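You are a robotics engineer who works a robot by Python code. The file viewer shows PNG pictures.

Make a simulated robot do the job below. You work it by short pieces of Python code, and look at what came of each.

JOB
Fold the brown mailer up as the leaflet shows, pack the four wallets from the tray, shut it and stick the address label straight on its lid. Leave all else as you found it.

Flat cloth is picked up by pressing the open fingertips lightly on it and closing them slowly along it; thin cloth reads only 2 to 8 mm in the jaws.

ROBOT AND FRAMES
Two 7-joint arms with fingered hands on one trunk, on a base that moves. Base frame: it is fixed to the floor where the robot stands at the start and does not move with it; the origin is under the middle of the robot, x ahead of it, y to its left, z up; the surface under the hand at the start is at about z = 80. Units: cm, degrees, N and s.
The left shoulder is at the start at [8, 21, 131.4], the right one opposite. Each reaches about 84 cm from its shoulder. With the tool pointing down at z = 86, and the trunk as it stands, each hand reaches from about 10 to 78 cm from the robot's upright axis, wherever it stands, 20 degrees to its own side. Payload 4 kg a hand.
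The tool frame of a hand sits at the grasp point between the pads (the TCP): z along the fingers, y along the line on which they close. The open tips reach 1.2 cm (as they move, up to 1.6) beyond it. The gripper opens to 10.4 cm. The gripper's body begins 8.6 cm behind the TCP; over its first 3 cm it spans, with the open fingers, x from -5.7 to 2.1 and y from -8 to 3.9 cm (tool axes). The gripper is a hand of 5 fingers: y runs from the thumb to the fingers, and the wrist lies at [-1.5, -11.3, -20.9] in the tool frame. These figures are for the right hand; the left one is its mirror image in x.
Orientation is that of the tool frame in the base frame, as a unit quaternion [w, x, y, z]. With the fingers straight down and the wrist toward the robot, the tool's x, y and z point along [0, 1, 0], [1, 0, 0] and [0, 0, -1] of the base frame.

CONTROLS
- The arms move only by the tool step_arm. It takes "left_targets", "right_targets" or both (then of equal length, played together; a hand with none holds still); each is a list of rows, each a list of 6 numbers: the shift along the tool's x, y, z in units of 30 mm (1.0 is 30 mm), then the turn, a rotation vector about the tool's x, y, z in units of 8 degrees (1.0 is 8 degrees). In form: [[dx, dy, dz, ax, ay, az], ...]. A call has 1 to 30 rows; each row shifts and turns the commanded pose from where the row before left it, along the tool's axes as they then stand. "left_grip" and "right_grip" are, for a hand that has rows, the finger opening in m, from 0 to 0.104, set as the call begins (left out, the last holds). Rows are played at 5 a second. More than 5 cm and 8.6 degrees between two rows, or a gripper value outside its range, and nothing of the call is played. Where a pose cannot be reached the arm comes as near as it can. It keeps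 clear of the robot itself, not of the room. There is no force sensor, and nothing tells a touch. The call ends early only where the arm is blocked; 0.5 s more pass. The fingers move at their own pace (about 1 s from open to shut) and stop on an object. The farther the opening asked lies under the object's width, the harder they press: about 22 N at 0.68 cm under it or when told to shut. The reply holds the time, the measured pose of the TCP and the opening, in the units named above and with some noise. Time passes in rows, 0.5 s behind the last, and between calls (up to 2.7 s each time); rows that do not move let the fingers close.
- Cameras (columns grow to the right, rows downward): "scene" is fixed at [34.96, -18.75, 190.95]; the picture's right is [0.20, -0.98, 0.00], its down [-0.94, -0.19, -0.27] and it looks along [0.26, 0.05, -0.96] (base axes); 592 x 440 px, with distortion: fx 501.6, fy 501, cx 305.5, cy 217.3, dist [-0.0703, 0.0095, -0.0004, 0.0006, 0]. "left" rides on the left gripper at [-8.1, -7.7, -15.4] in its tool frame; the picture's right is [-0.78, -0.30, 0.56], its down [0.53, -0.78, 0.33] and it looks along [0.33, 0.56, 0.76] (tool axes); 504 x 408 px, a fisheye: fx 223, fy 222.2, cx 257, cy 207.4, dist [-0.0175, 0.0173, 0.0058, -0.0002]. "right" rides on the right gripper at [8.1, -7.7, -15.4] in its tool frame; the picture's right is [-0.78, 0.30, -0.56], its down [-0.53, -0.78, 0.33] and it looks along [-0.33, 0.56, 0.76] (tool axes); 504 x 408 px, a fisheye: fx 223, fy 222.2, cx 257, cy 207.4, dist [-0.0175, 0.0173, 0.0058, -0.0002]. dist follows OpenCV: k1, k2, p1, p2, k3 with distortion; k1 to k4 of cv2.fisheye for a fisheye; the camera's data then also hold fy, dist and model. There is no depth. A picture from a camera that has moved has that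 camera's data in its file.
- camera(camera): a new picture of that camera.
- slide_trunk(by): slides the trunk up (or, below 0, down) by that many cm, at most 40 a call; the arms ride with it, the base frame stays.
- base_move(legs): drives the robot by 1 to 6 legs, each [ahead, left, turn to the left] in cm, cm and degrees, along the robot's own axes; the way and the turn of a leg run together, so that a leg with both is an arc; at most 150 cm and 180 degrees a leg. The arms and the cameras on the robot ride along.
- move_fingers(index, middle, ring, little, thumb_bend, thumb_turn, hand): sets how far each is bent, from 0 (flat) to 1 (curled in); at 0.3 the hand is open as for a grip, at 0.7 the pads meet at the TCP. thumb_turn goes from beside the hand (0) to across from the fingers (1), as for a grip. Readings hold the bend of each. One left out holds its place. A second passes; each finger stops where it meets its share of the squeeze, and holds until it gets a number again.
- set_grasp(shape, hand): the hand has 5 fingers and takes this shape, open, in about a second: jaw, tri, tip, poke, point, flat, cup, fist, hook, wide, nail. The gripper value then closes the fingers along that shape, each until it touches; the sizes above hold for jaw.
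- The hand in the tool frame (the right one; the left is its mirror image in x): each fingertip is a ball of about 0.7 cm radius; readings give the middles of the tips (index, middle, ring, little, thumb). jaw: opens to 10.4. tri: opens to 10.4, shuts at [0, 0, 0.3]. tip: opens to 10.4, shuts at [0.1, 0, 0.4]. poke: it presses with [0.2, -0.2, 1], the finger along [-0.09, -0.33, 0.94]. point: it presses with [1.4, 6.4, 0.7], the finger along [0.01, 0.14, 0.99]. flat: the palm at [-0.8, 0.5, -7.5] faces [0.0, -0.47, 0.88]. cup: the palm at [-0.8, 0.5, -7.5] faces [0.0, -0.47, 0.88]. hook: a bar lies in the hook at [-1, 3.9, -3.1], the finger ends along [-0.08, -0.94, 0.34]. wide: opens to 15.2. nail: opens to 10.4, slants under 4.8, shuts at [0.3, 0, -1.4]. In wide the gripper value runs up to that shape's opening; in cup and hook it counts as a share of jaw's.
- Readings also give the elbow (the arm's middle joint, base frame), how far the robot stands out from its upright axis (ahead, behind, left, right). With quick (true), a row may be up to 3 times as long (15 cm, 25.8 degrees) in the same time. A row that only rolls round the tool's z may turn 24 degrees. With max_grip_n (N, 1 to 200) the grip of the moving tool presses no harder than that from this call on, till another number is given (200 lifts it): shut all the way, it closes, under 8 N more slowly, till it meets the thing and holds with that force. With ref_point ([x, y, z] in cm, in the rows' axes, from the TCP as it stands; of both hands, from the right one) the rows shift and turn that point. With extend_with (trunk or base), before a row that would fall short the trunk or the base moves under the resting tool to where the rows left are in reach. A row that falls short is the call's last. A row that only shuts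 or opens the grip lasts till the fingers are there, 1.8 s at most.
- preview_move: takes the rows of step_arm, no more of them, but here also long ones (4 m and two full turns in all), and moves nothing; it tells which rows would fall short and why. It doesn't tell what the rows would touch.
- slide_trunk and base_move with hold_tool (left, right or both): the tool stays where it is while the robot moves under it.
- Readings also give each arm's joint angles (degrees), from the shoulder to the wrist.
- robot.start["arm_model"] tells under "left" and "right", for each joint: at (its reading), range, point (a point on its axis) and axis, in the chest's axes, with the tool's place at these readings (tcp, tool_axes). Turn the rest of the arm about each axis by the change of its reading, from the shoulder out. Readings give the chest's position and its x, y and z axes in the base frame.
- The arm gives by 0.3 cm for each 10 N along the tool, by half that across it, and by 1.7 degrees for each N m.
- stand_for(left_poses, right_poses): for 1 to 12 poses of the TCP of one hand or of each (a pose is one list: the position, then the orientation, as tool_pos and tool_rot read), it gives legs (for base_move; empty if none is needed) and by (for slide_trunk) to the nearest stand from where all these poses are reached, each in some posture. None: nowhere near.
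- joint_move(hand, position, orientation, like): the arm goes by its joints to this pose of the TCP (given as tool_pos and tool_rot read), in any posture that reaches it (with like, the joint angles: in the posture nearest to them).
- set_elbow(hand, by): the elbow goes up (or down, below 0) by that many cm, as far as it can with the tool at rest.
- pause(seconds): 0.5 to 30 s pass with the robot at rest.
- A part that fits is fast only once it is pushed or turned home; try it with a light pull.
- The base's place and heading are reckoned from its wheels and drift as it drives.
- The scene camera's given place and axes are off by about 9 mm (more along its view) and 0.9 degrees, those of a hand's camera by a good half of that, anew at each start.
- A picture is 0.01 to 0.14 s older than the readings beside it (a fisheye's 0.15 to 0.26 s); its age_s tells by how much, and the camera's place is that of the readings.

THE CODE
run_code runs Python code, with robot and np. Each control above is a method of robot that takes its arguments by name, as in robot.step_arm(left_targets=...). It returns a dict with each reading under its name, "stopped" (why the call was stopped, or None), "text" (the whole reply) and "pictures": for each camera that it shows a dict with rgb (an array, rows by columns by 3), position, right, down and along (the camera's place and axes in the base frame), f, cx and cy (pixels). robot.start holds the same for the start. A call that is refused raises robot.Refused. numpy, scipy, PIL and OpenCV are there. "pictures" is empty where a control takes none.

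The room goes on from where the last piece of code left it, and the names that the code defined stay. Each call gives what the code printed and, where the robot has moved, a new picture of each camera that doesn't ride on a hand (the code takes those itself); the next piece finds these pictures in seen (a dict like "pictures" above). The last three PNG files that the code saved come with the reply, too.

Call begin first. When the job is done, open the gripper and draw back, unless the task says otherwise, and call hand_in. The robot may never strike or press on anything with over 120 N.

Request:
begin()

```text
The code runs in /workdir/runs/start0.
t: 0.0
left_tool_pos: [59.79, 8.36, 103.99]
left_tool_rot: [0.0, 0.708, 0.706, -0.001]
left_grip_width: 10.37
left_shape: jaw
left_bend: [0.3, 0.3, 0.3, 0.3, 0.3, 0.97]
left_fingertips: [[-0.64, 5.8, 0.38], [1.07, 5.86, 0.42], [2.8, 6.01, -0.03], [4.3, 5.73, -1.97], [-0.05, -5.88, 0.22]]
left_joint angles: [-11.8, 39.7, -5.3, 83.5, -6.8, -87.4, 15.1]
left_elbow: [25.3, 17.7, 106.69]
right_tool_pos: [35.9, -33.81, 106.06]
right_tool_rot: [-0.001, 0.707, 0.707, -0.001]
right_grip_width: 10.37
right_shape: jaw
right_bend: [0.3, 0.3, 0.3, 0.3, 0.3, 0.97]
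right_fingertips: [[0.63, 5.76, 0.37], [-1.16, 5.93, 0.44], [-2.82, 5.92, -0.01], [-4.26, 5.72, -1.98], [0.02, -5.92, 0.22]]
right_joint angles: [25.4, 14.9, 17.1, 129.3, 21.8, -113.4, -28.8]
right_elbow: [13.43, -23.0, 101.81]
trunk travel left (down, up): [-68.9, 15.1]
robot x, y, heading: [-0.18, 0.09, -0.1]
stands out: [67.4, 27.0, 28.6, 40.1]
chest position: [0.37, -0.15, 131.36]
chest axes: [[1.0, 0.0, -0.0023], [0.0, 1.0, 0.0006], [0.0023, -0.0006, 1.0]]
at 0 s; pictures: scene
```

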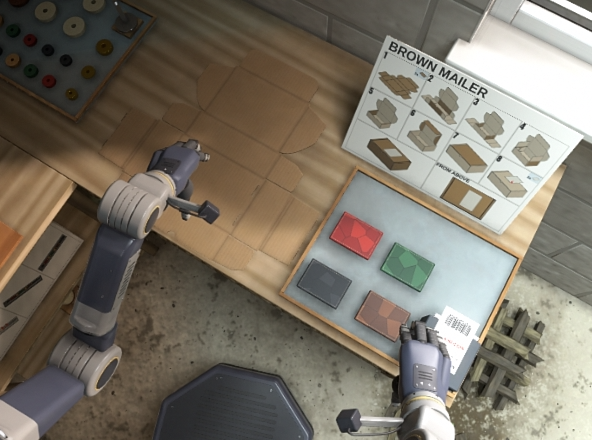

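```python
from PIL import Image
import cv2, json
print(robot.start.keys())
print(robot.start['arm_model'])
def save(p,name,scale=2):
    im=Image.fromarray(p['rgb']); im=im.resize((int(im.width*scale),int(im.height*scale)),Image.LANCZOS); im.save(name)
sc=robot.start['pictures']['scene']
print({k:v for k,v in sc.items() if k!='rgb'})
save(sc,'scene.png',3)
for c in ['left','right']:
    r=robot.camera(camera=c)
    p=r['pictures'][c]
    print({k:v for k,v in p.items() if k!='rgb'})
    save(p,c+'.png',2)
```

```text
dict_keys(['stopped', 'text', 't', 'left_tool_pos', 'left_tool_rot', 'left_grip_width', 'left_shape', 'left_bend', 'left_fingertips', 'left_joint angles', 'left_elbow', 'right_tool_pos', 'right_tool_rot', 'right_grip_width', 'right_shape', 'right_bend', 'right_fingertips', 'right_joint angles', 'right_elbow', 'trunk travel left (down, up)', 'robot x, y, heading', 'stands out', 'chest position', 'chest axes', 'pictures', 'arm_model'])
{'left': {'at': [-11.81, 39.73, -5.3, 83.45, -6.77, -87.36, 15.12], 'range': [[-107.0, 107.0], [-66.0, 124.0], [-147.0, 147.0], [2.0, 147.0], [-164.0, 164.0], [-115.0, 115.0], [-172.0, 172.0]], 'point': [[7.68, 21.08, 7.02], [7.7, 21.08, 0.02], [13.34, 19.9, -6.89], [25.06, 17.63, -24.29], [31.62, 15.34, -17.37], [47.86, 10.03, -6.22], [52.09, 10.03, -11.8]], 'axis': [[-0.0023, 0.0006, 1.0], [-0.2046, -0.9788, 0.0001], [-0.6274, 0.1313, 0.7676], [-0.2732, -0.9601, -0.0591], [-0.796, 0.2602, -0.5465], [-0.2077, -0.9655, -0.1571], [-0.6047, 0.0004, 0.7965]], 'slides': [False, False, False, False, False, False, False], 'tcp': [59.28, 8.52, -27.1], 'tool_axes': [[-0.0001, 1.0, -0.0006], [1.0, 0.0001, 0.0036], [0.0036, -0.0006, -1.0]]}, 'right': {'at': [25.37, 14.9, 17.07, 129.29, 21.81, -113.45, -28.78], 'range': [[-107.0, 107.0],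 [-66.0, 124.0], [-147.0, 147.0], [2.0, 147.0], [-164.0, 164.0], [-115.0, 115.0], [-172.0, 172.0]], 'point': [[7.68, -20.92, 7.04], [7.7, -20.92, 0.04], [9.81, -21.92, -8.65], [13.32, -22.92, -29.43], [15.89, -26.15, -20.53], [24.05, -35.16, -4.15], [28.28, -35.16, -9.72]], 'axis': [[0.0023, -0.0006, -1.0], [-0.4285, -0.9036, -0.0005], [0.2346, -0.1108, -0.9658], [-0.6657, -0.7423, -0.0766], [0.3997, -0.4414, 0.8034], [-0.3839, -0.8765, -0.2905], [0.6046, -0.0007, -0.7966]], 'slides': [False, False, False, False, False, False, False], 'tcp': [35.47, -33.67, -25.03], 'tool_axes': [[0.0004, 1.0, -0.0006], [1.0, -0.0004, 0.0034], [0.0034, -0.0006, -1.0]]}}
{'position': array([ 34.96, -18.75, 190.95]), 'right': array([ 0.1998, -0.9798,  0.    ]), 'down': array([-0.9439, -0.1925, -0.2684]), 'along': array([ 0.263 ,  0.0536, -0.9633]), 'f': 501.6, 'cx': 305.5, 'cy': 217.3, 'fy': 501.0, 'dist': array([-0.0703,  0.0095, -0.0004,  0.0006,  0.    ]), 'model': 'radial', 'age_s': 0.023}
{'position': array([ 52.06,   0.3 , 119.34]), 'right': array([-0.2967, -0.7745, -0.5586]), 'down': array([-0.7764,  0.5363, -0.331 ]), 'along': array([ 0.556 ,  0.3355, -0.7605]), 'f': 223.0, 'cx': 257.0, 'cy': 207.4, 'fy': 222.2, 'dist': array([-0.0175,  0.0173,  0.0058, -0.0002]), 'model': 'fisheye', 'age_s': 0.18}
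{'position': array([ 28.35, -25.72, 121.4 ]), 'right': array([ 0.2955, -0.7759,  0.5574]), 'down': array([-0.7762, -0.5352, -0.3336]), 'along': array([ 0.557 , -0.3341, -0.7603]), 'f': 223.0, 'cx': 257.0, 'cy': 207.4, 'fy': 222.2, 'dist': array([-0.0175,  0.0173,  0.0058, -0.0002]), 'model': 'fisheye', 'age_s': 0.209}
at 0 s; pictures: scene.png, left.png, right.png
```

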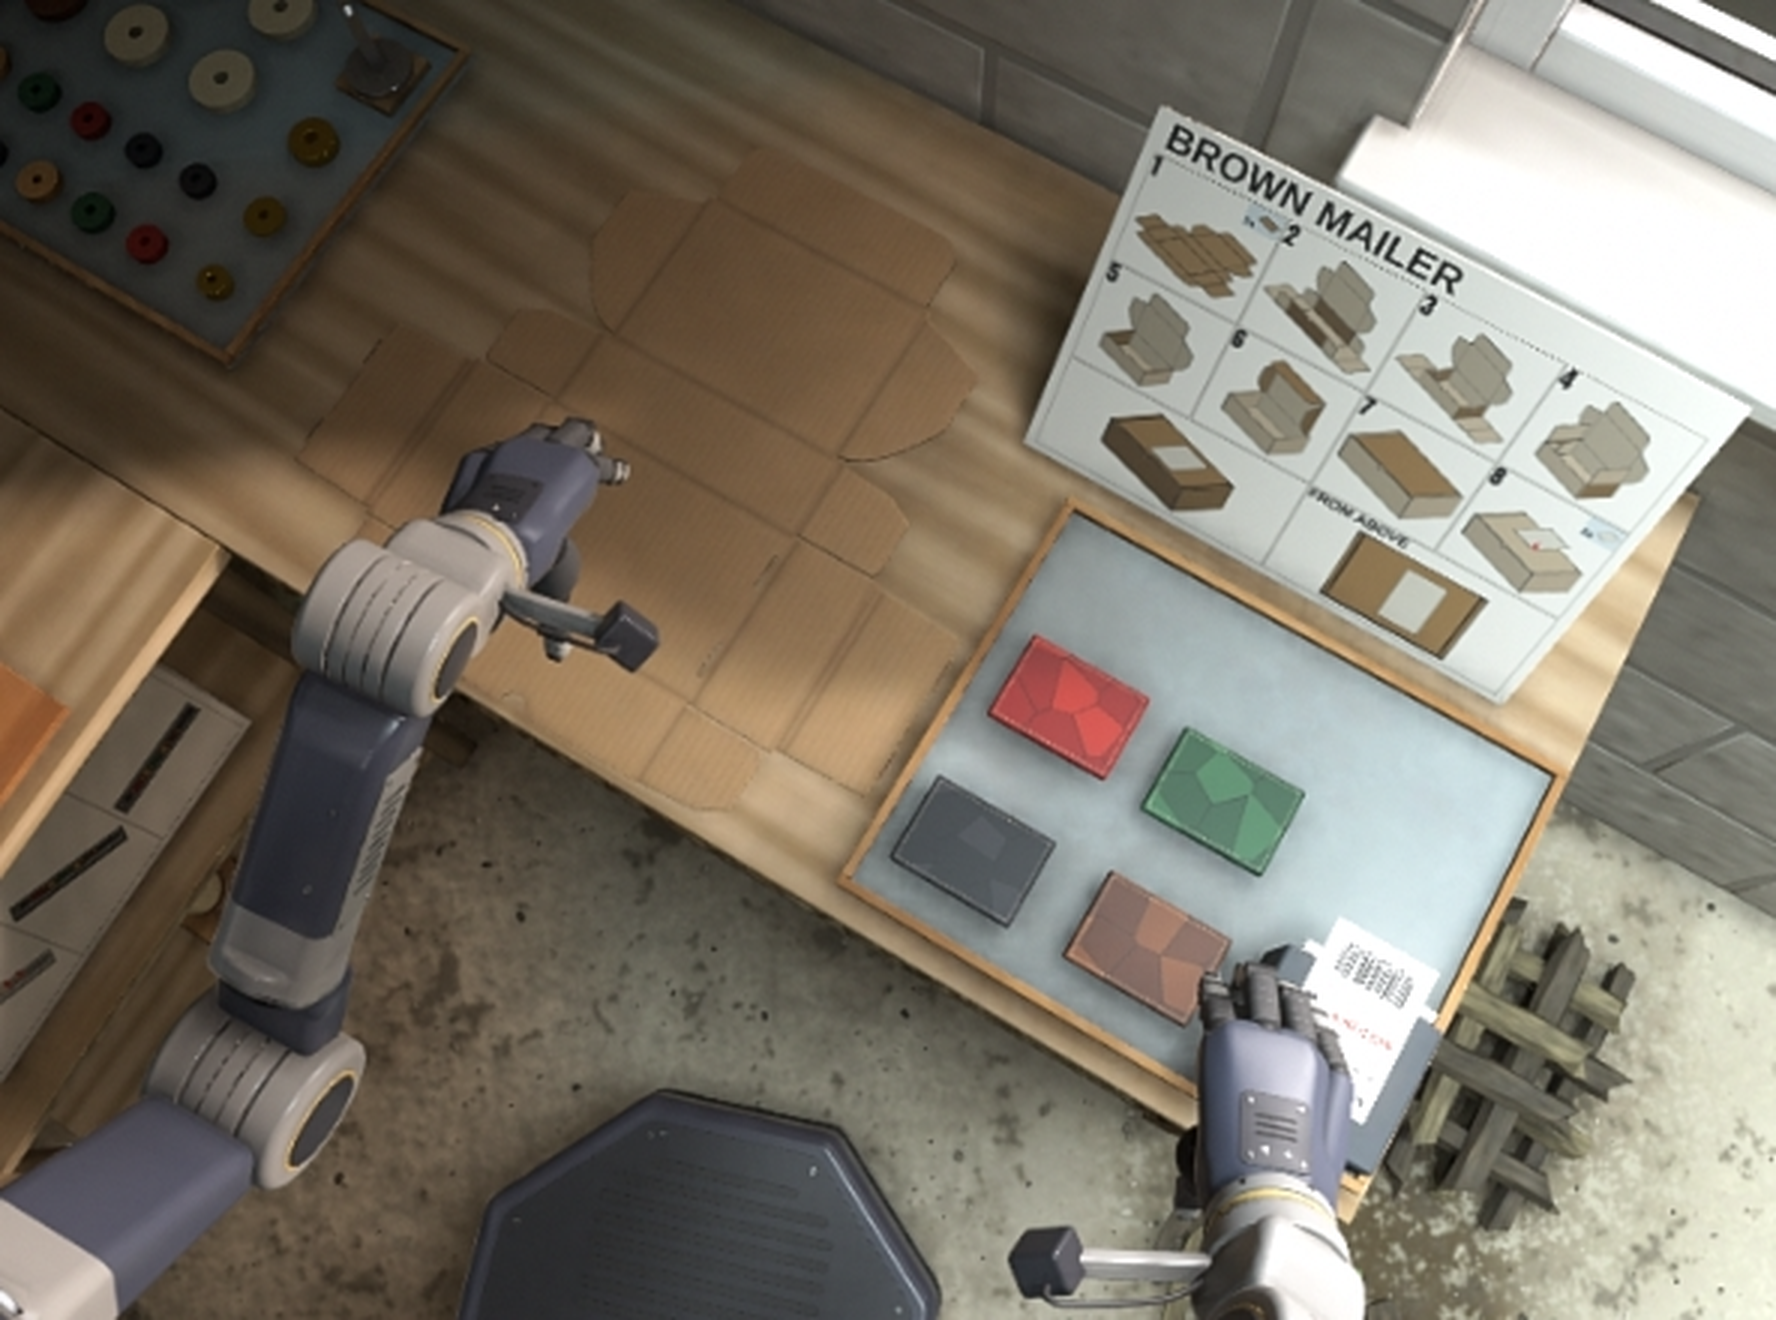

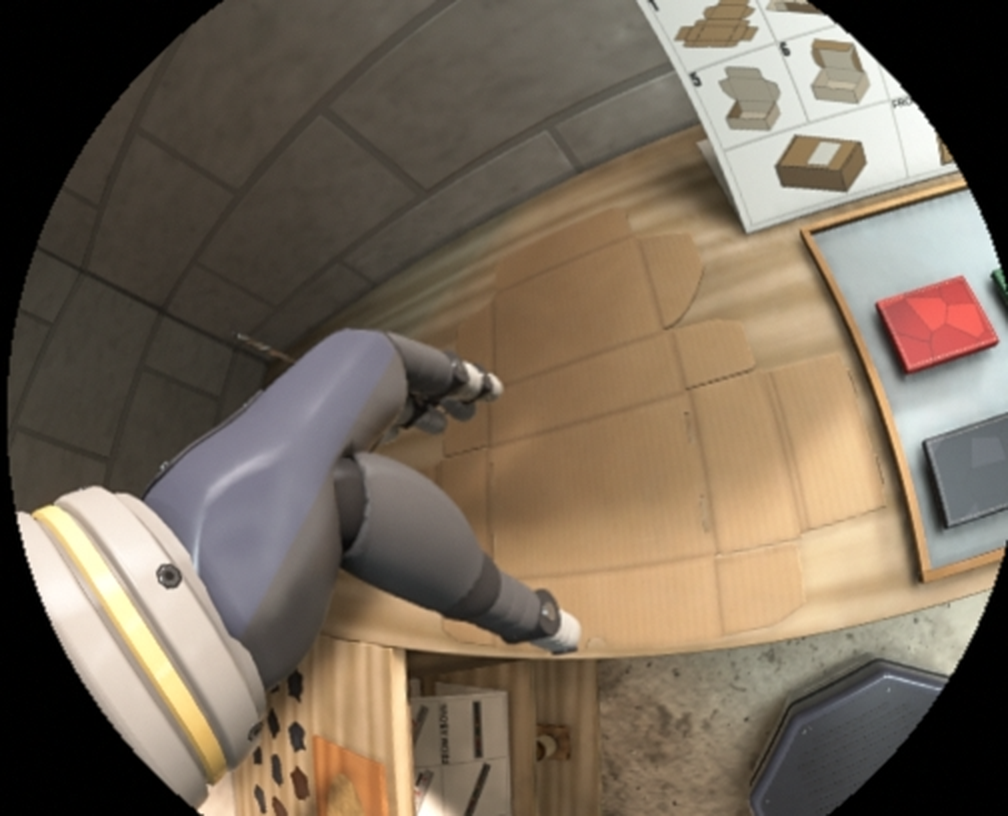

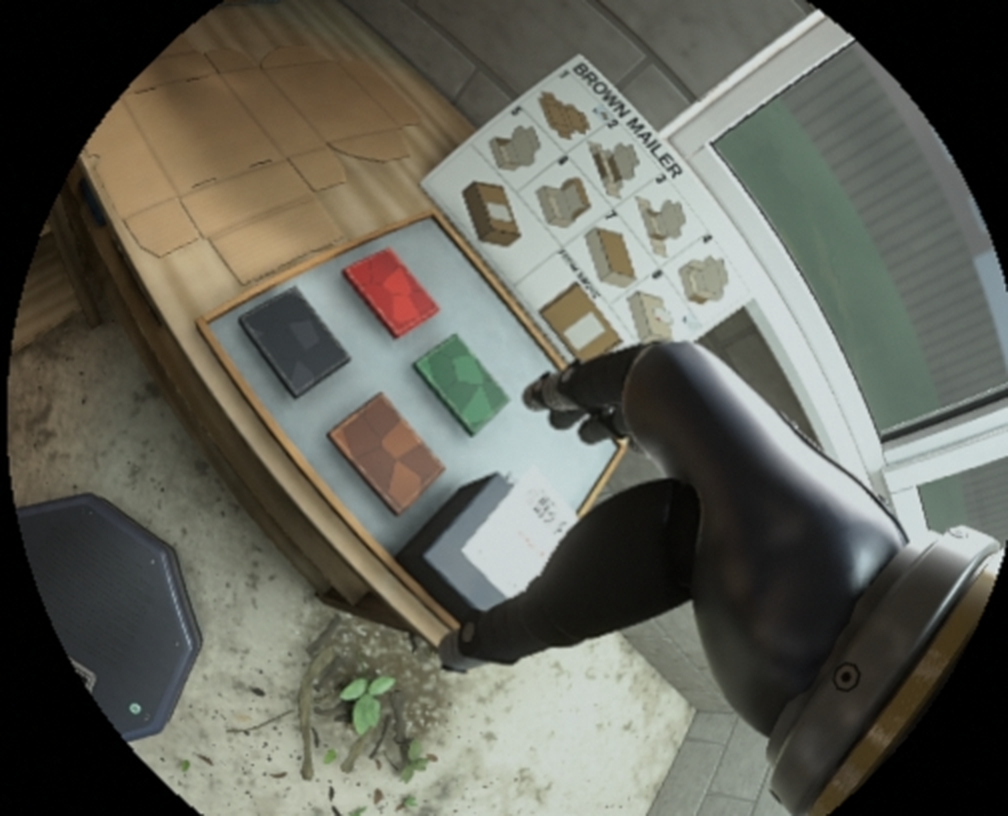

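```python
from scipy.spatial.transform import Rotation as Rot
def q2R(q): return Rot.from_quat([q[1],q[2],q[3],q[0]]).as_matrix()
def R2q(R):
    q=Rot.from_matrix(R).as_quat(); return [float(q[3]),float(q[0]),float(q[1]),float(q[2])]
def camR(p): return np.array([p['right'],p['down'],p['along']])
def proj(p,P):
    P=np.asarray(P,float); c=(P-p['position'])@camR(p).T
    d=p['dist']
    if p['model']=='fisheye':
        r=np.hypot(c[...,0],c[...,1])+1e-12; th=np.arctan2(r,c[...,2])
        td=th*(1+d[0]*th**2+d[1]*th**4+d[2]*th**6+d[3]*th**8)
        x=c[...,0]/r*td; y=c[...,1]/r*td
    else:
        a=c[...,0]/c[...,2]; b=c[...,1]/c[...,2]; r2=a*a+b*b
        k=1+d[0]*r2+d[1]*r2**2+d[4]*r2**3
        x=a*k+2*d[2]*a*b+d[3]*(r2+2*a*a); y=b*k+d[2]*(r2+2*b*b)+2*d[3]*a*b
    return np.stack([p['f']*x+p['cx'],p['fy']*y+p['cy']],-1)
def ray(p,uv):
    uv=np.asarray(uv,float); x=(uv[...,0]-p['cx'])/p['f']; y=(uv[...,1]-p['cy'])/p['fy']; d=p['dist']
    if p['model']=='fisheye':
        td=np.hypot(x,y)+1e-12; th=td.copy()
        for _ in range(20): th=td/(1+d[0]*th**2+d[1]*th**4+d[2]*th**6+d[3]*th**8)
        c=np.stack([np.sin(th)*x/td,np.sin(th)*y/td,np.cos(th)],-1)
    else:
        a,b=x.copy(),y.copy()
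        for _ in range(20):
            r2=a*a+b*b; k=1+d[0]*r2+d[1]*r2**2+d[4]*r2**3
            a,b=(x-2*d[2]*a*b-d[3]*(r2+2*a*a))/k,(y-d[2]*(r2+2*b*b)-2*d[3]*a*b)/k
        c=np.stack([a,b,np.ones_like(a)],-1); c/=np.linalg.norm(c,axis=-1,keepdims=True)
    return c@camR(p)
def onz(p,uv,z):
    r=ray(p,uv); t=(z-p['position'][2])/r[...,2]; return p['position']+r*t[...,None]
def ortho(p,org,ex,ey,xr,yr,s=15,grid=5):
    # picture right = ex, picture up = ey
    xs=np.arange(xr[0],xr[1],1/s); ys=np.arange(yr[1],yr[0],-1/s)
    X,Y=np.meshgrid(xs,ys); P=np.asarray(org,float)+X[...,None]*np.asarray(ex,float)+Y[...,None]*np.asarray(ey,float)
    uv=proj(p,P).astype(np.float32)
    im=cv2.remap(p['rgb'],uv[...,0],uv[...,1],cv2.INTER_CUBIC)
    if grid:
        for gx in np.arange(np.ceil(xr[0]/grid)*grid,xr[1],grid):
            u=int(round((gx-xr[0])*s)); cv2.putText(im,'%g'%gx,(u-8,12),0,0.4,(255,255,0),1)
            for gy in np.arange(np.ceil(yr[0]/grid)*grid,yr[1],grid):
                v=int(round((yr[1]-gy)*s)); cv2.drawMarker(im,(u,v),(0,255,255),cv2.MARKER_CROSS,5,1)
        for gy in np.arange(np.ceil(yr[0]/grid)*grid,yr[1],grid):
            v=int(round((yr[1]-gy)*s)); cv2.putText(im,'%g'%gy,(0,v+4),0,0.4,(255,255,0),1)
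    return im
def sv(im,name): Image.fromarray(im).save(name)
sv(ortho(sc,[0,0,80],[0,-1,0],[1,0,0],(-50,65),(10,110),s=11),'o.png')
```

```text
at 0 s; pictures: o.png
```

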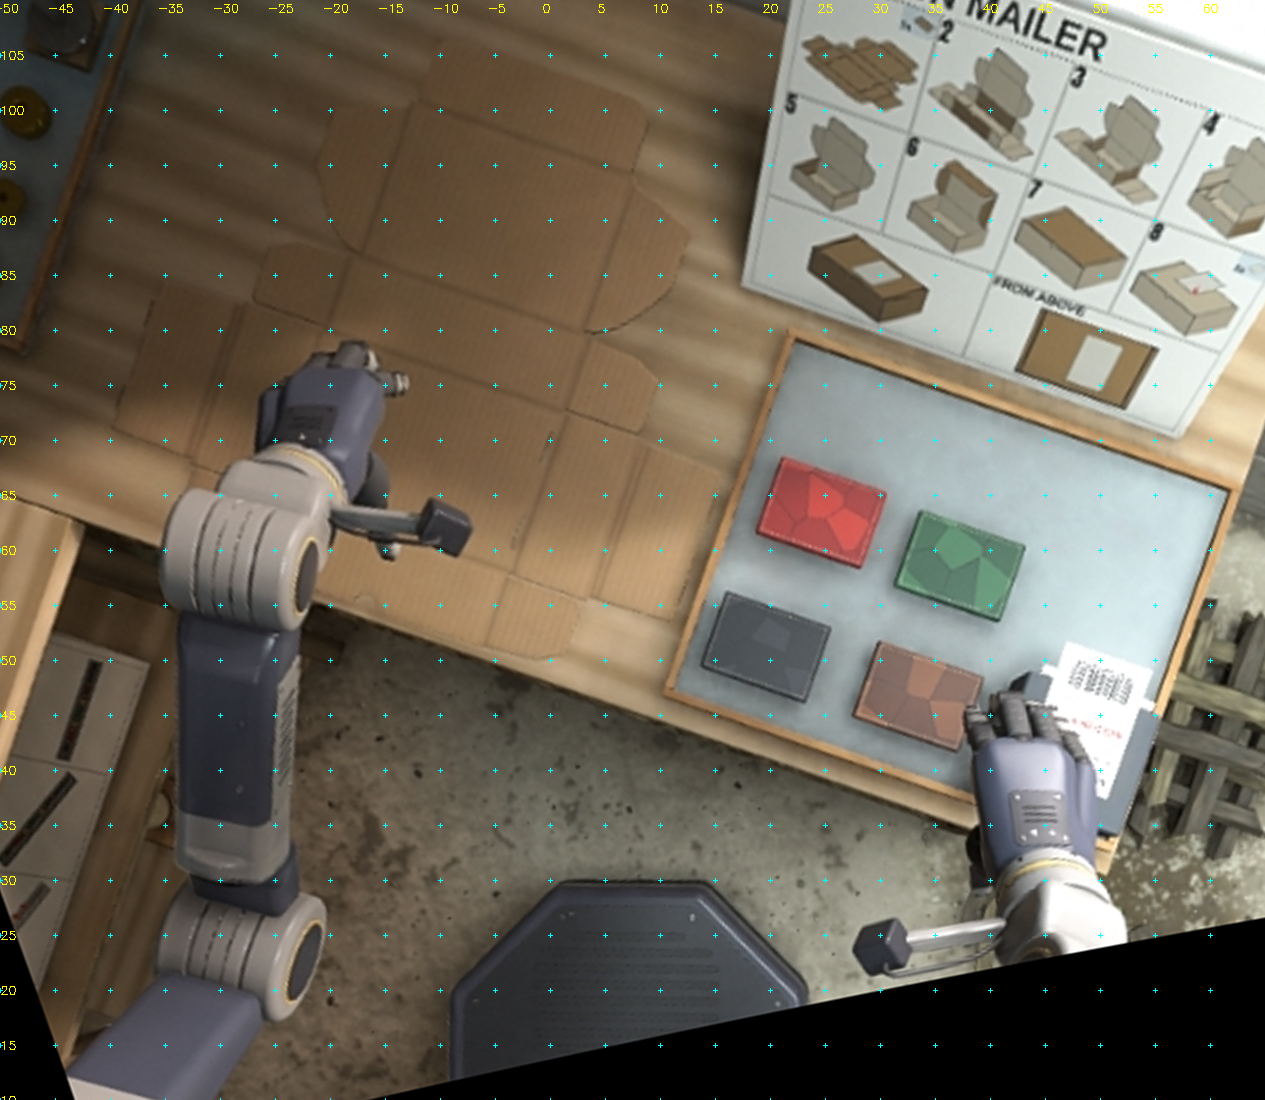

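```python
S=dict(robot.start)
CMD={}
def meas(h,r=None):
    r=r or S
    return np.array(r[h+'_tool_pos'],float),q2R(r[h+'_tool_rot'])
for h in ['left','right']: CMD[h]=meas(h)
def upd(r):
    global S
    S=r
    if r.get('stopped'): print('STOPPED:',r['stopped'])
    return r
def sync(h=None):
    for k in ([h] if h else ['left','right']): CMD[k]=meas(k)
def rows_from(start,poses):
    p,R=start; out=[]
    for p2,R2 in poses:
        d=R.T@(np.asarray(p2)-p)/3.0; a=np.degrees(Rot.from_matrix(R.T@R2).as_rotvec())/8.0
        out.append([float(x) for x in np.r_[d,a]]); p,R=np.asarray(p2,float),R2
    return out
def nsteps(a,b,v,w):
    return max(1,int(np.ceil(max(np.linalg.norm(np.asarray(b[0])-a[0])/v,np.degrees(Rot.from_matrix(a[1].T@b[1]).magnitude())/w)-1e-6)))
def interp(a,b,n):
    rv=Rot.from_matrix(a[1].T@b[1]).as_rotvec()
    return [(a[0]+(np.asarray(b[0])-a[0])*t,a[1]@Rot.from_rotvec(rv*t).as_matrix()) for t in np.arange(1,n+1)/n]
def play(L=None,R=None,lg=None,rg=None,**kw):
    n=len(L if L is not None else R)
    for i in range(0,n,30):
        a=dict(kw)
        if L is not None:
            a['left_targets']=rows_from(CMD['left'],L[i:i+30])
            if lg is not None: a['left_grip']=lg
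        if R is not None:
            a['right_targets']=rows_from(CMD['right'],R[i:i+30])
            if rg is not None: a['right_grip']=rg
        r=upd(robot.step_arm(**a))
        if L is not None: CMD['left']=L[i:i+30][-1]
        if R is not None: CMD['right']=R[i:i+30][-1]
        if r.get('stopped'):
            print(r['text'][:600]); sync(); return False
    return True
def err(h):
    p,R=meas(h); return np.round(p-CMD[h][0],2),np.round(np.degrees(Rot.from_matrix(R@CMD[h][1].T).as_rotvec()),1)
def go(L=None,R=None,v=3.5,w=7.5,**kw):
    n=1
    if L is not None: L=(np.asarray(L[0],float),L[1] if L[1] is not None else CMD['left'][1]); n=max(n,nsteps(CMD['left'],L,v,w))
    if R is not None: R=(np.asarray(R[0],float),R[1] if R[1] is not None else CMD['right'][1]); n=max(n,nsteps(CMD['right'],R,v,w))
    return play(interp(CMD['left'],L,n) if L is not None else None,interp(CMD['right'],R,n) if R is not None else None,**kw)
def cam(c):
    r=robot.camera(camera=c); upd(r); return r['pictures'][c]
def Rz(d): return Rot.from_euler('z',d,degrees=True).as_matrix()
def Rax(ax,d):
    ax=np.asarray(ax,float); return Rot.from_rotvec(ax/np.linalg.norm(ax)*np.radians(d)).as_matrix()
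RD=np.array([[0,1,0],[1,0,0],[0,0,-1]],float).T
def prev(h,pose):
    r=robot.preview_move(**{h+'_targets':rows_from(CMD[h],[pose] if isinstance(pose,tuple) else pose)})
    return r['text']
# leaflet corners by two views
pr=cam('right')
def tri(obs):
    A=np.zeros((3,3)); b=np.zeros(3)
    for p,uv in obs:
        d=ray(p,uv); M=np.eye(3)-np.outer(d,d); A+=M; b+=M@p['position']
    X=np.linalg.solve(A,b)
    return X,[float(np.round(np.linalg.norm(np.cross(X-p['position'],ray(p,uv))),2)) for p,uv in obs]
f3=lambda u,v:((u+.5)/3-.5,(v+.5)/3-.5); f2=lambda u,v:((u+.5)/2-.5,(v+.5)/2-.5)
print(tri([(sc,f3(1161,106)),(pr,f2(579,54))]))
print(tri([(sc,f3(1026,442)),(pr,f2(421,185))]))
print(tri([(sc,f3(1751,410)),(pr,f2(752,297))]))
print('tray',tri([(sc,f3(840,882)),(pr,f2(198,320))]),tri([(sc,f3(1070,498)),(pr,f2(437,211))]))
print(prev('right',(np.array([52,-42,112.]),Rz(10)@Rax([0,1,0],-15)@RD)))
```

```text
(array([ 97.05332258, -21.79365187, 107.3350706 ]), [0.42, 0.42])
(array([ 83.68339786, -16.93130583,  80.52551719]), [0.66, 0.66])
(array([ 86.22546085, -63.99536464, 102.40473814]), [0.0, 0.0])
tray (array([ 45.89858118, -10.00103025,  82.65373481]), [1.02, 1.02]) (array([ 79.40508919, -21.3989047 ,  81.4763459 ]), [0.4, 0.4])
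every row is in reach
right fingertips at the last pose, as now bent (base frame): [[57.4, -40.4, 113.4], [57.8, -42.0, 113.3], [58.0, -43.7, 113.7], [57.6, -45.3, 115.5], [46.4, -42.9, 110.4]]
at 0 s; pictures: scene
```

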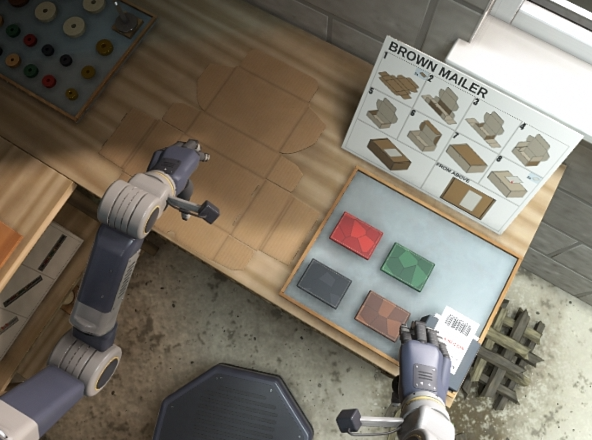

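```python
go(R=([50,-36,106],RD))
go(R=([68,-38,98],Rz(-5)@Rax([0,1,0],-20)@RD))
print(err('right'))
p1=cam('right'); save(p1,'r1.png',2)
lo=np.array([83.7,-16.9,80.5]); lex=Rz(-18.5)@np.array([0,-1,0]); ley=np.array([97.05,-21.8,107.3])-lo; ley-=lex*(ley@lex); ley/=np.linalg.norm(ley)
sv(ortho(p1,lo,lex,ley,(-2,45),(-2,32),s=32,grid=0),'l1.png')
sv(ortho(sc,lo,lex,ley,(-2,45),(-2,32),s=32,grid=0),'l0.png')
```

```text
(array([-0.04, -0.11, -0.19]), array([-0.2,  0.2,  0.2]))
at 4 s; pictures: scene, r1.png, l1.png, l0.png
```

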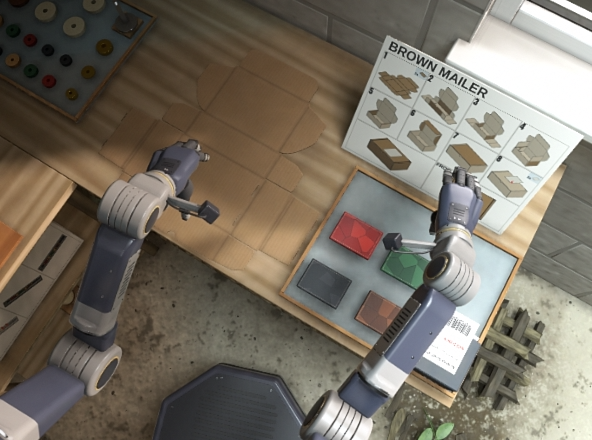

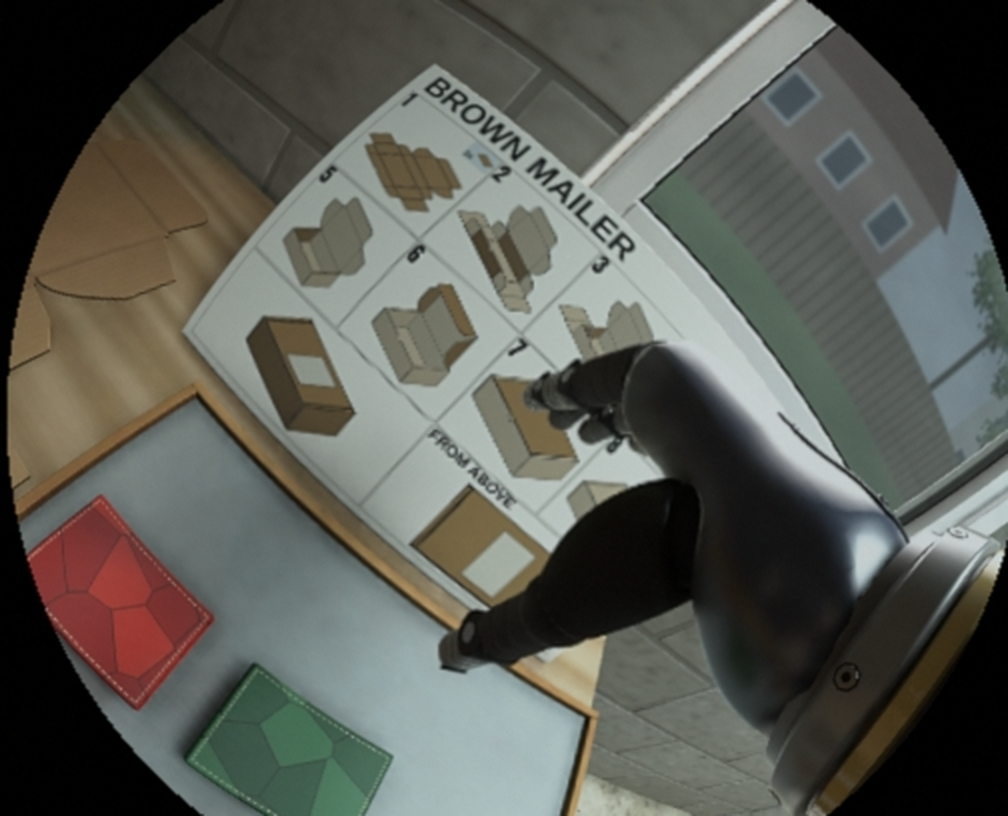

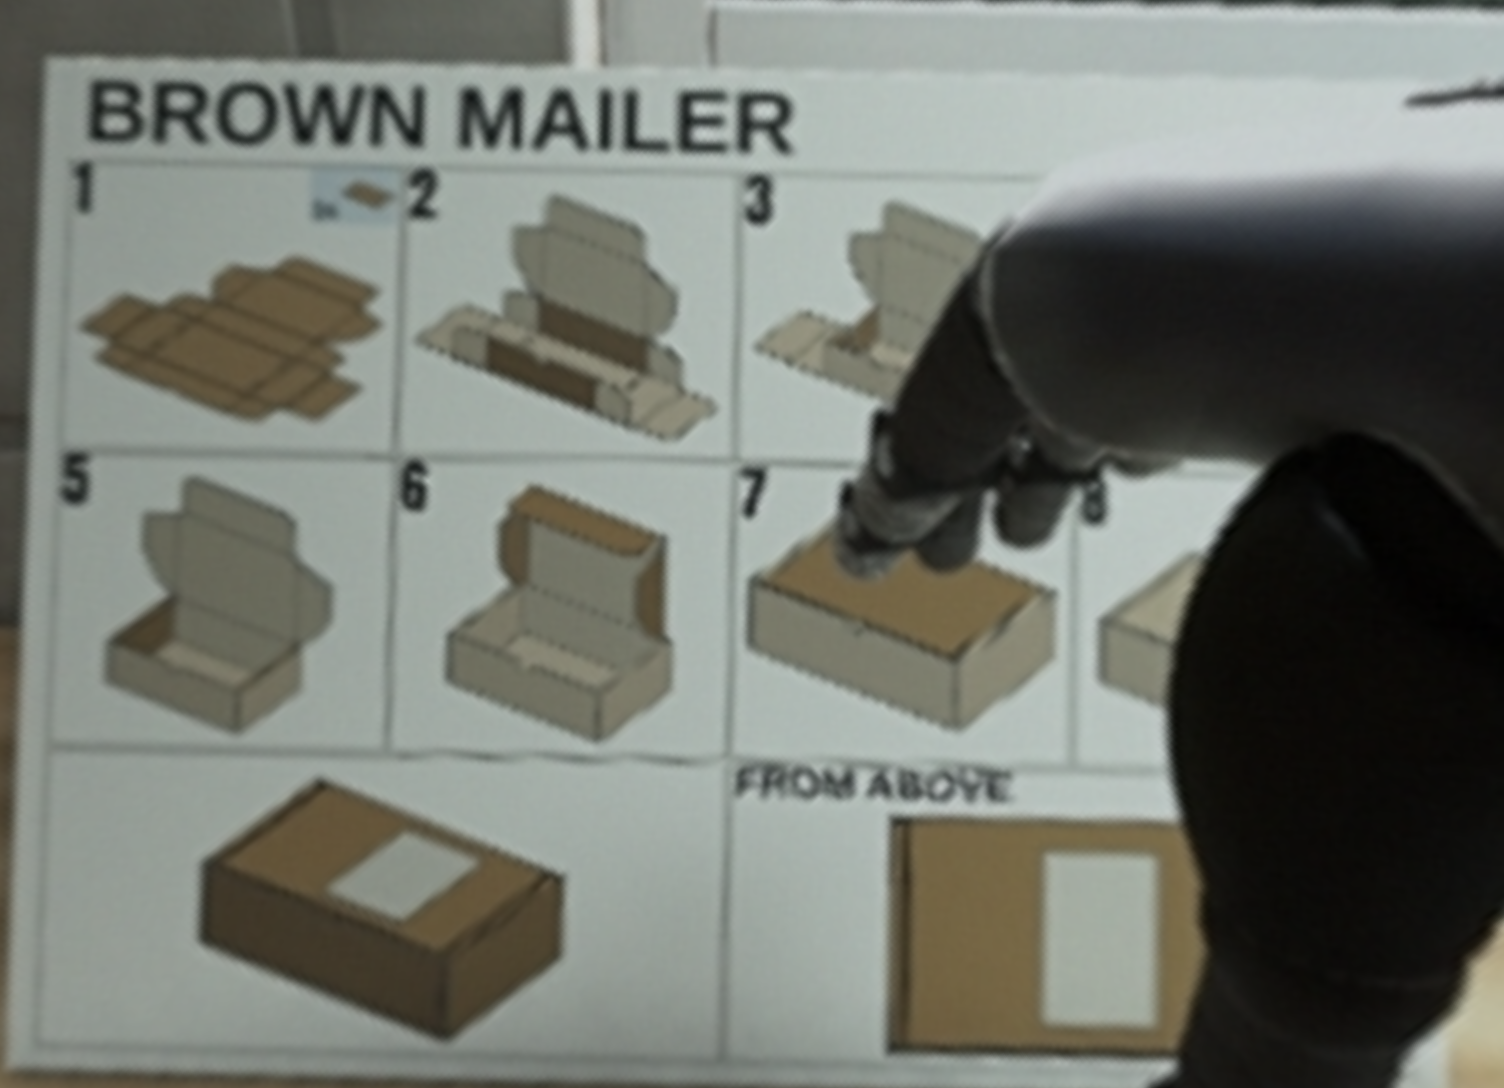

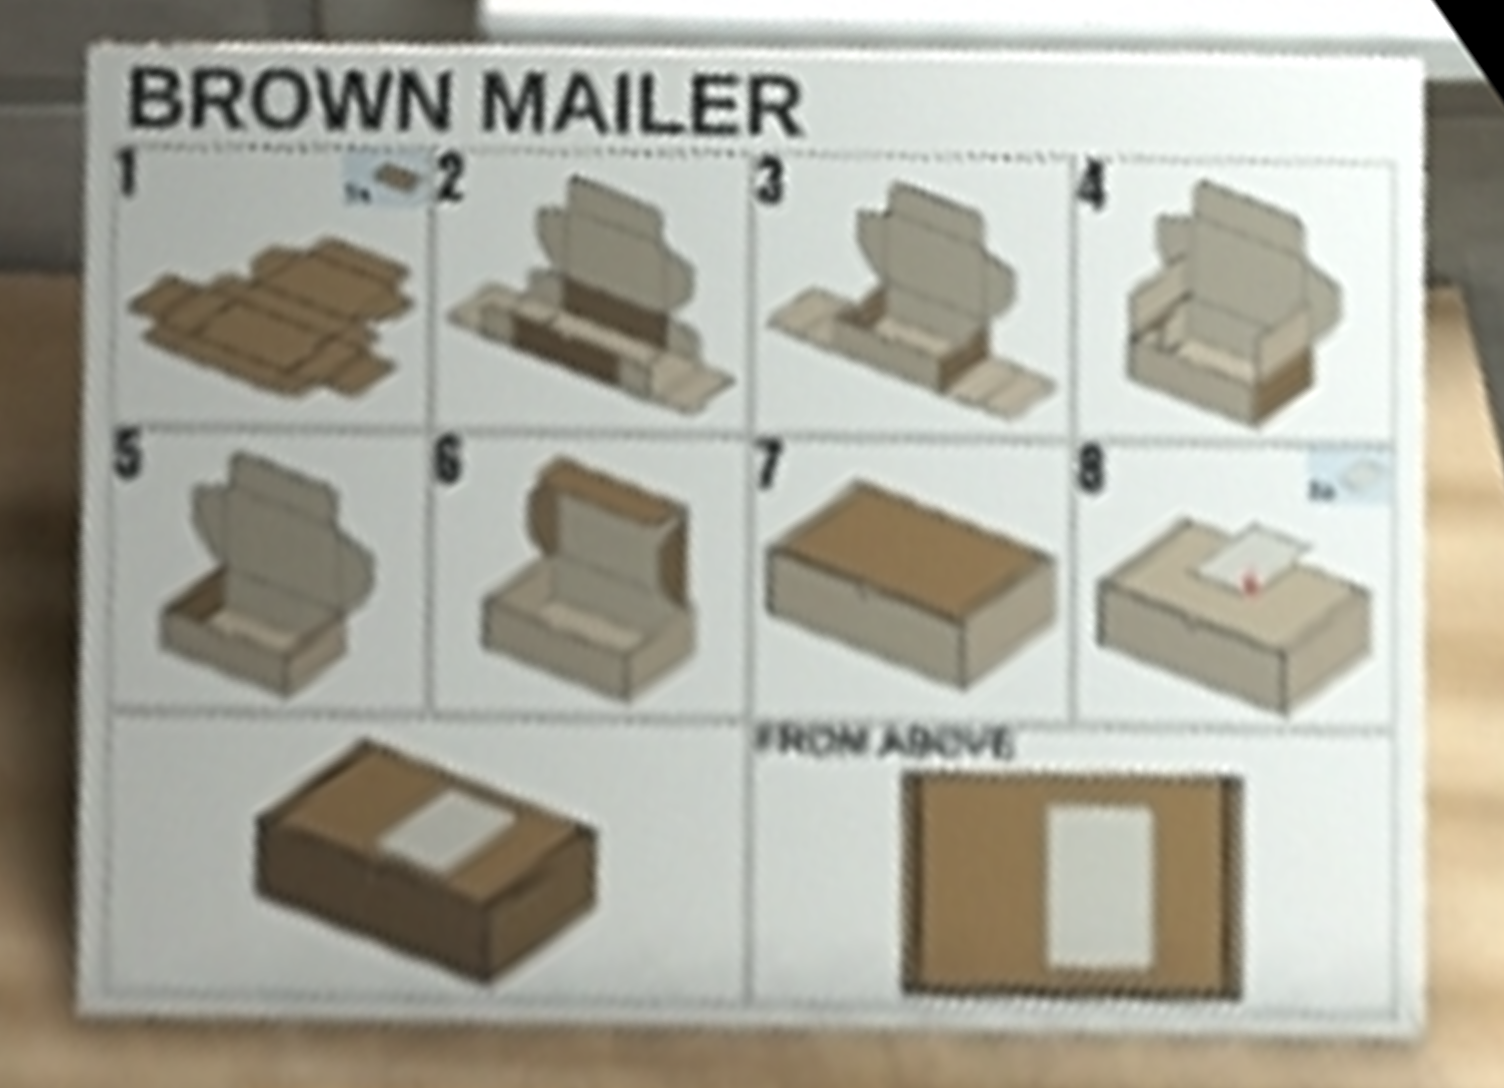

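```python
go(R=([64,-58,98],Rz(-25)@Rax([0,1,0],-10)@RD))
print(err('right'))
p2=cam('right')
sv(ortho(p2,lo,lex,ley,(8,45),(-2,32),s=36,grid=0),'l1.png')
go(R=([50,-50,106],Rz(-18)@RD))
go(R=([44,-50,104],Rz(-18)@RD))
p3=cam('right'); save(p3,'r3.png',2.5)
go(R=([38,-50,104],Rz(-70)@RD))
p4=cam('right'); save(p4,'r4.png',2.5)
print(err('right'))
```

```text
(array([-0.05,  0.12,  0.04]), array([ 0.2, -0.2,  0. ]))
Traceback (most recent call last):
  File "code5", line 11, in <module>
    print(err('right'))
          ~~~^^^^^^^^^
  File "code3", line 43, in err
    p,R=meas(h); return np.round(p-CMD[h][0],2),np.round(np.degrees(Rot.from_matrix(R@CMD[h][1].T).as_rotvec()),1)
        ~~~~^^^
  File "code3", line 6, in meas
    return np.array(r[h+'_tool_pos'],float),q2R(r[h+'_tool_rot'])
                    ~^^^^^^^^^^^^^^^
KeyError: 'right_tool_pos'
at 10 s; pictures: scene, l1.png, r3.png, r4.png
```

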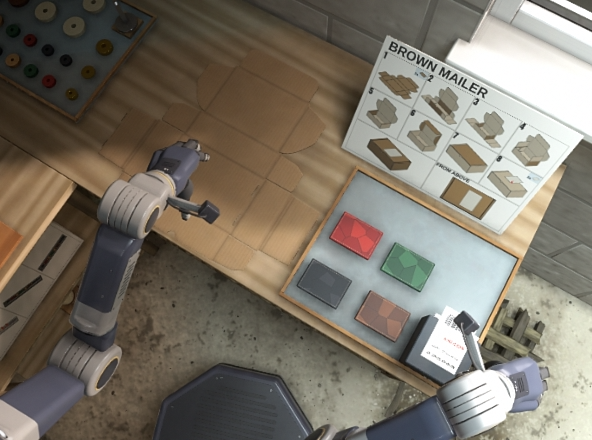

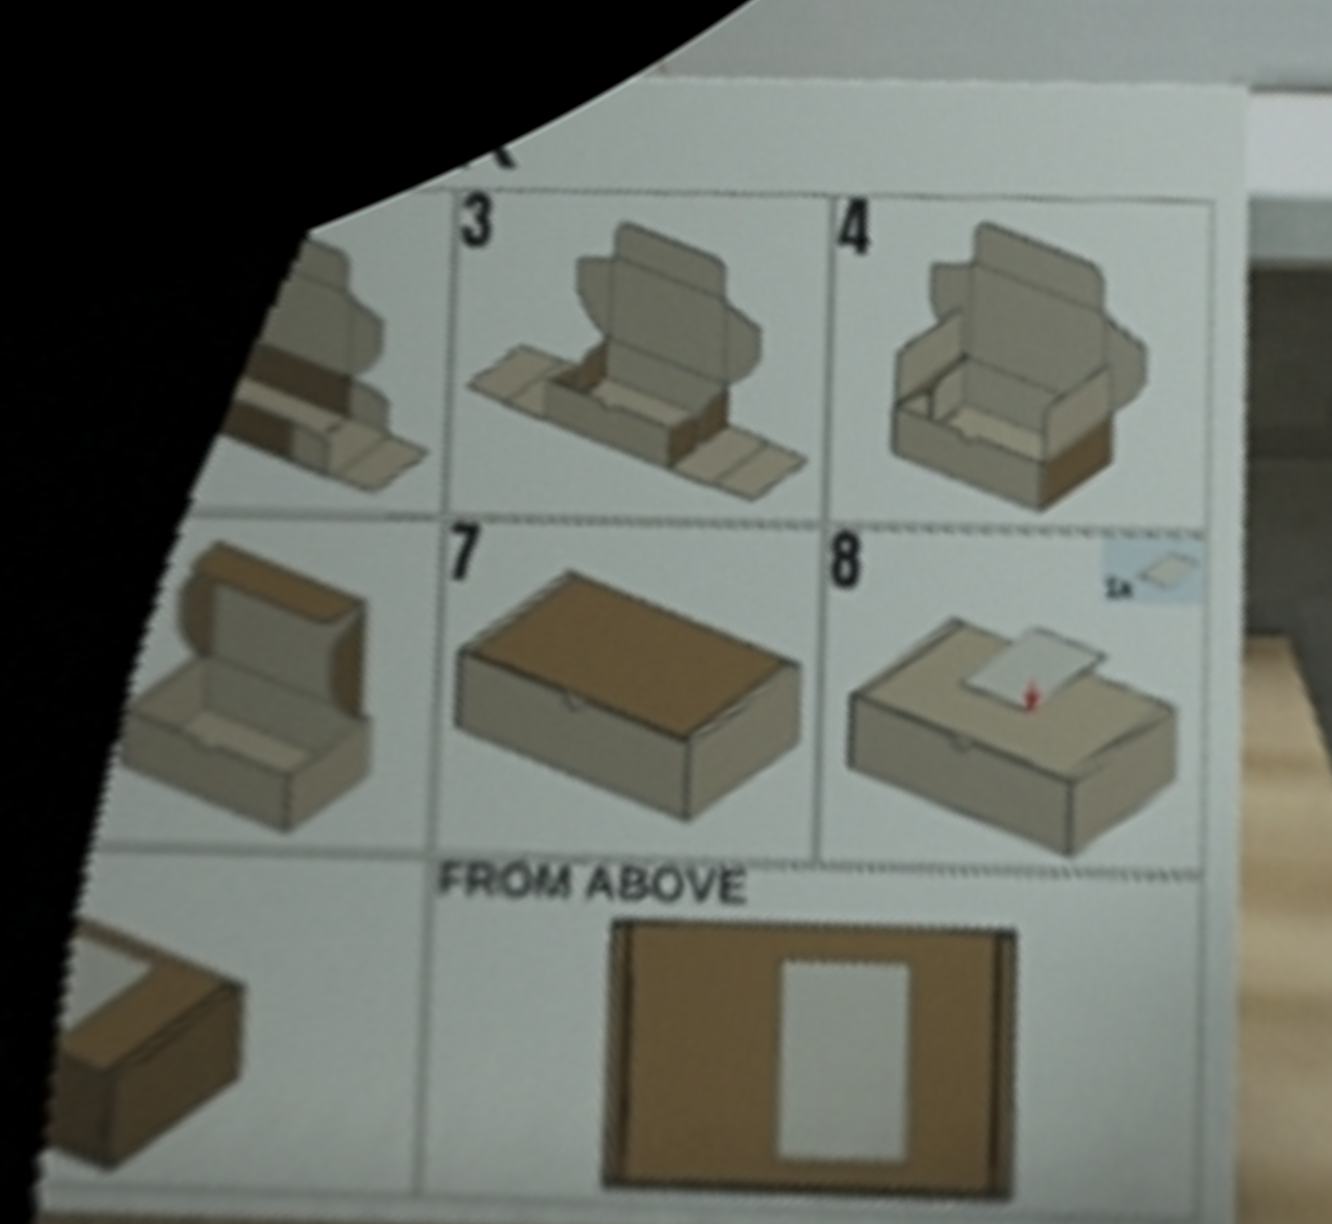

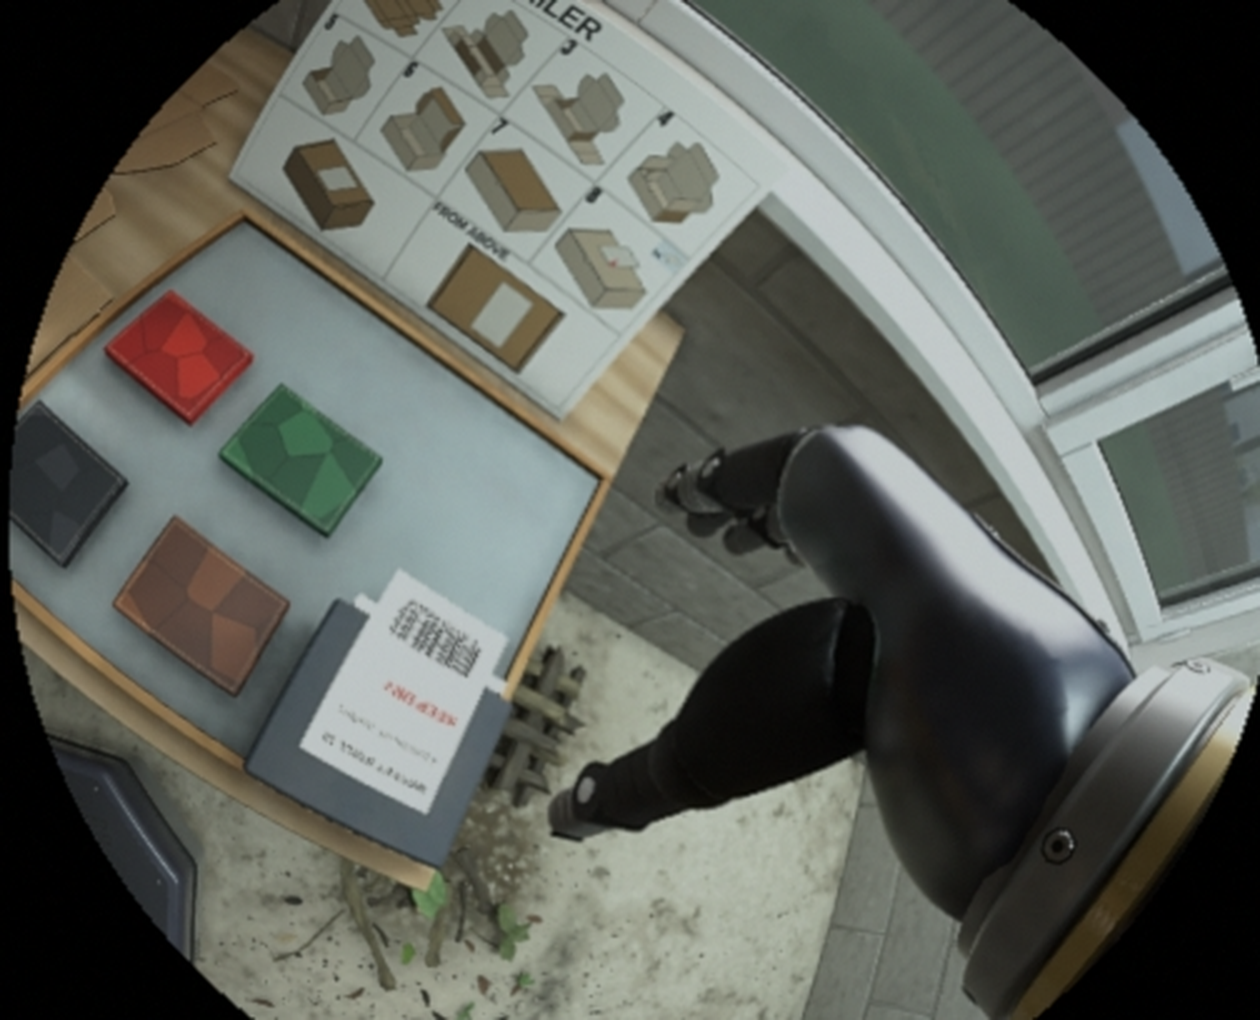

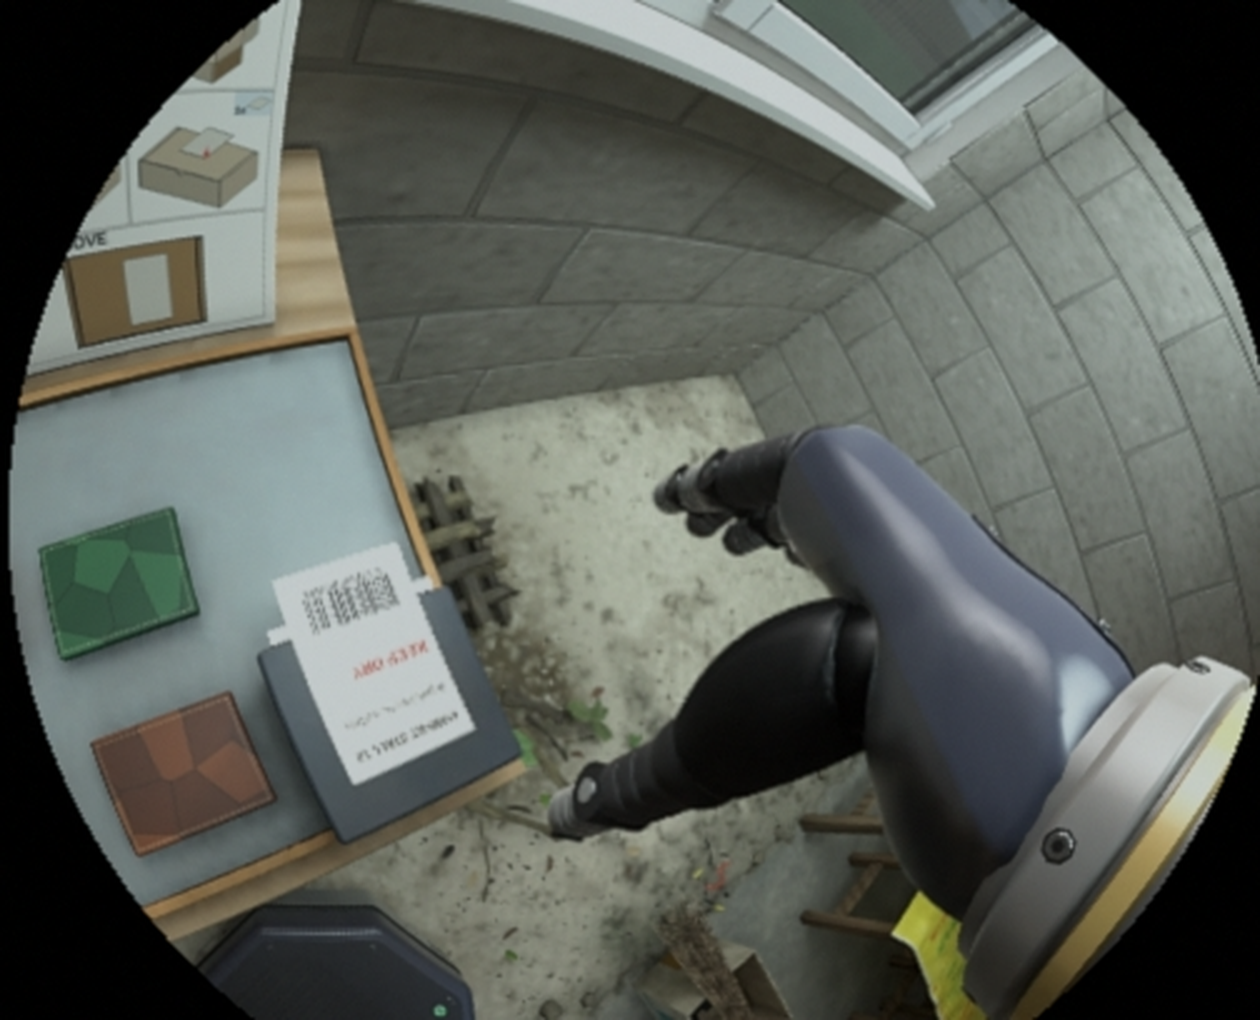

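```python
def upd(r):
    S.update(r)
    if r.get('stopped'): print('STOPPED:',r['stopped'])
    return r
upd(robot.pause(seconds=0.5))
print(err('right'))
go(R=([36,-34,108],Rz(-18)@RD))
go(L=([72,14,104],Rz(30)@RD))
pl1=cam('left'); save(pl1,'l1.png',2.5)
go(L=([62,34,106],Rz(20)@RD))
pl2=cam('left'); save(pl2,'l2.png',2.5)
go(L=([45,45,110],Rz(20)@RD))
sc1=cam('scene')
TH=-18.0
eu=Rz(TH)@np.array([0,-1,0.]); ev=Rz(TH)@np.array([1,0,0.])
sv(ortho(sc1,[0,0,80],eu,ev,(-65,2),(42,104),s=20),'o.png')
print(err('left'))
```

```text
(array([0.05, 0.01, 0.06]), array([ 0. , -0.2, -0.1]))
(array([-0.27, -0.03, -0.01]), array([-0.1,  0.1, -0. ]))
at 19 s; pictures: scene, l1.png, l2.png, o.png
```

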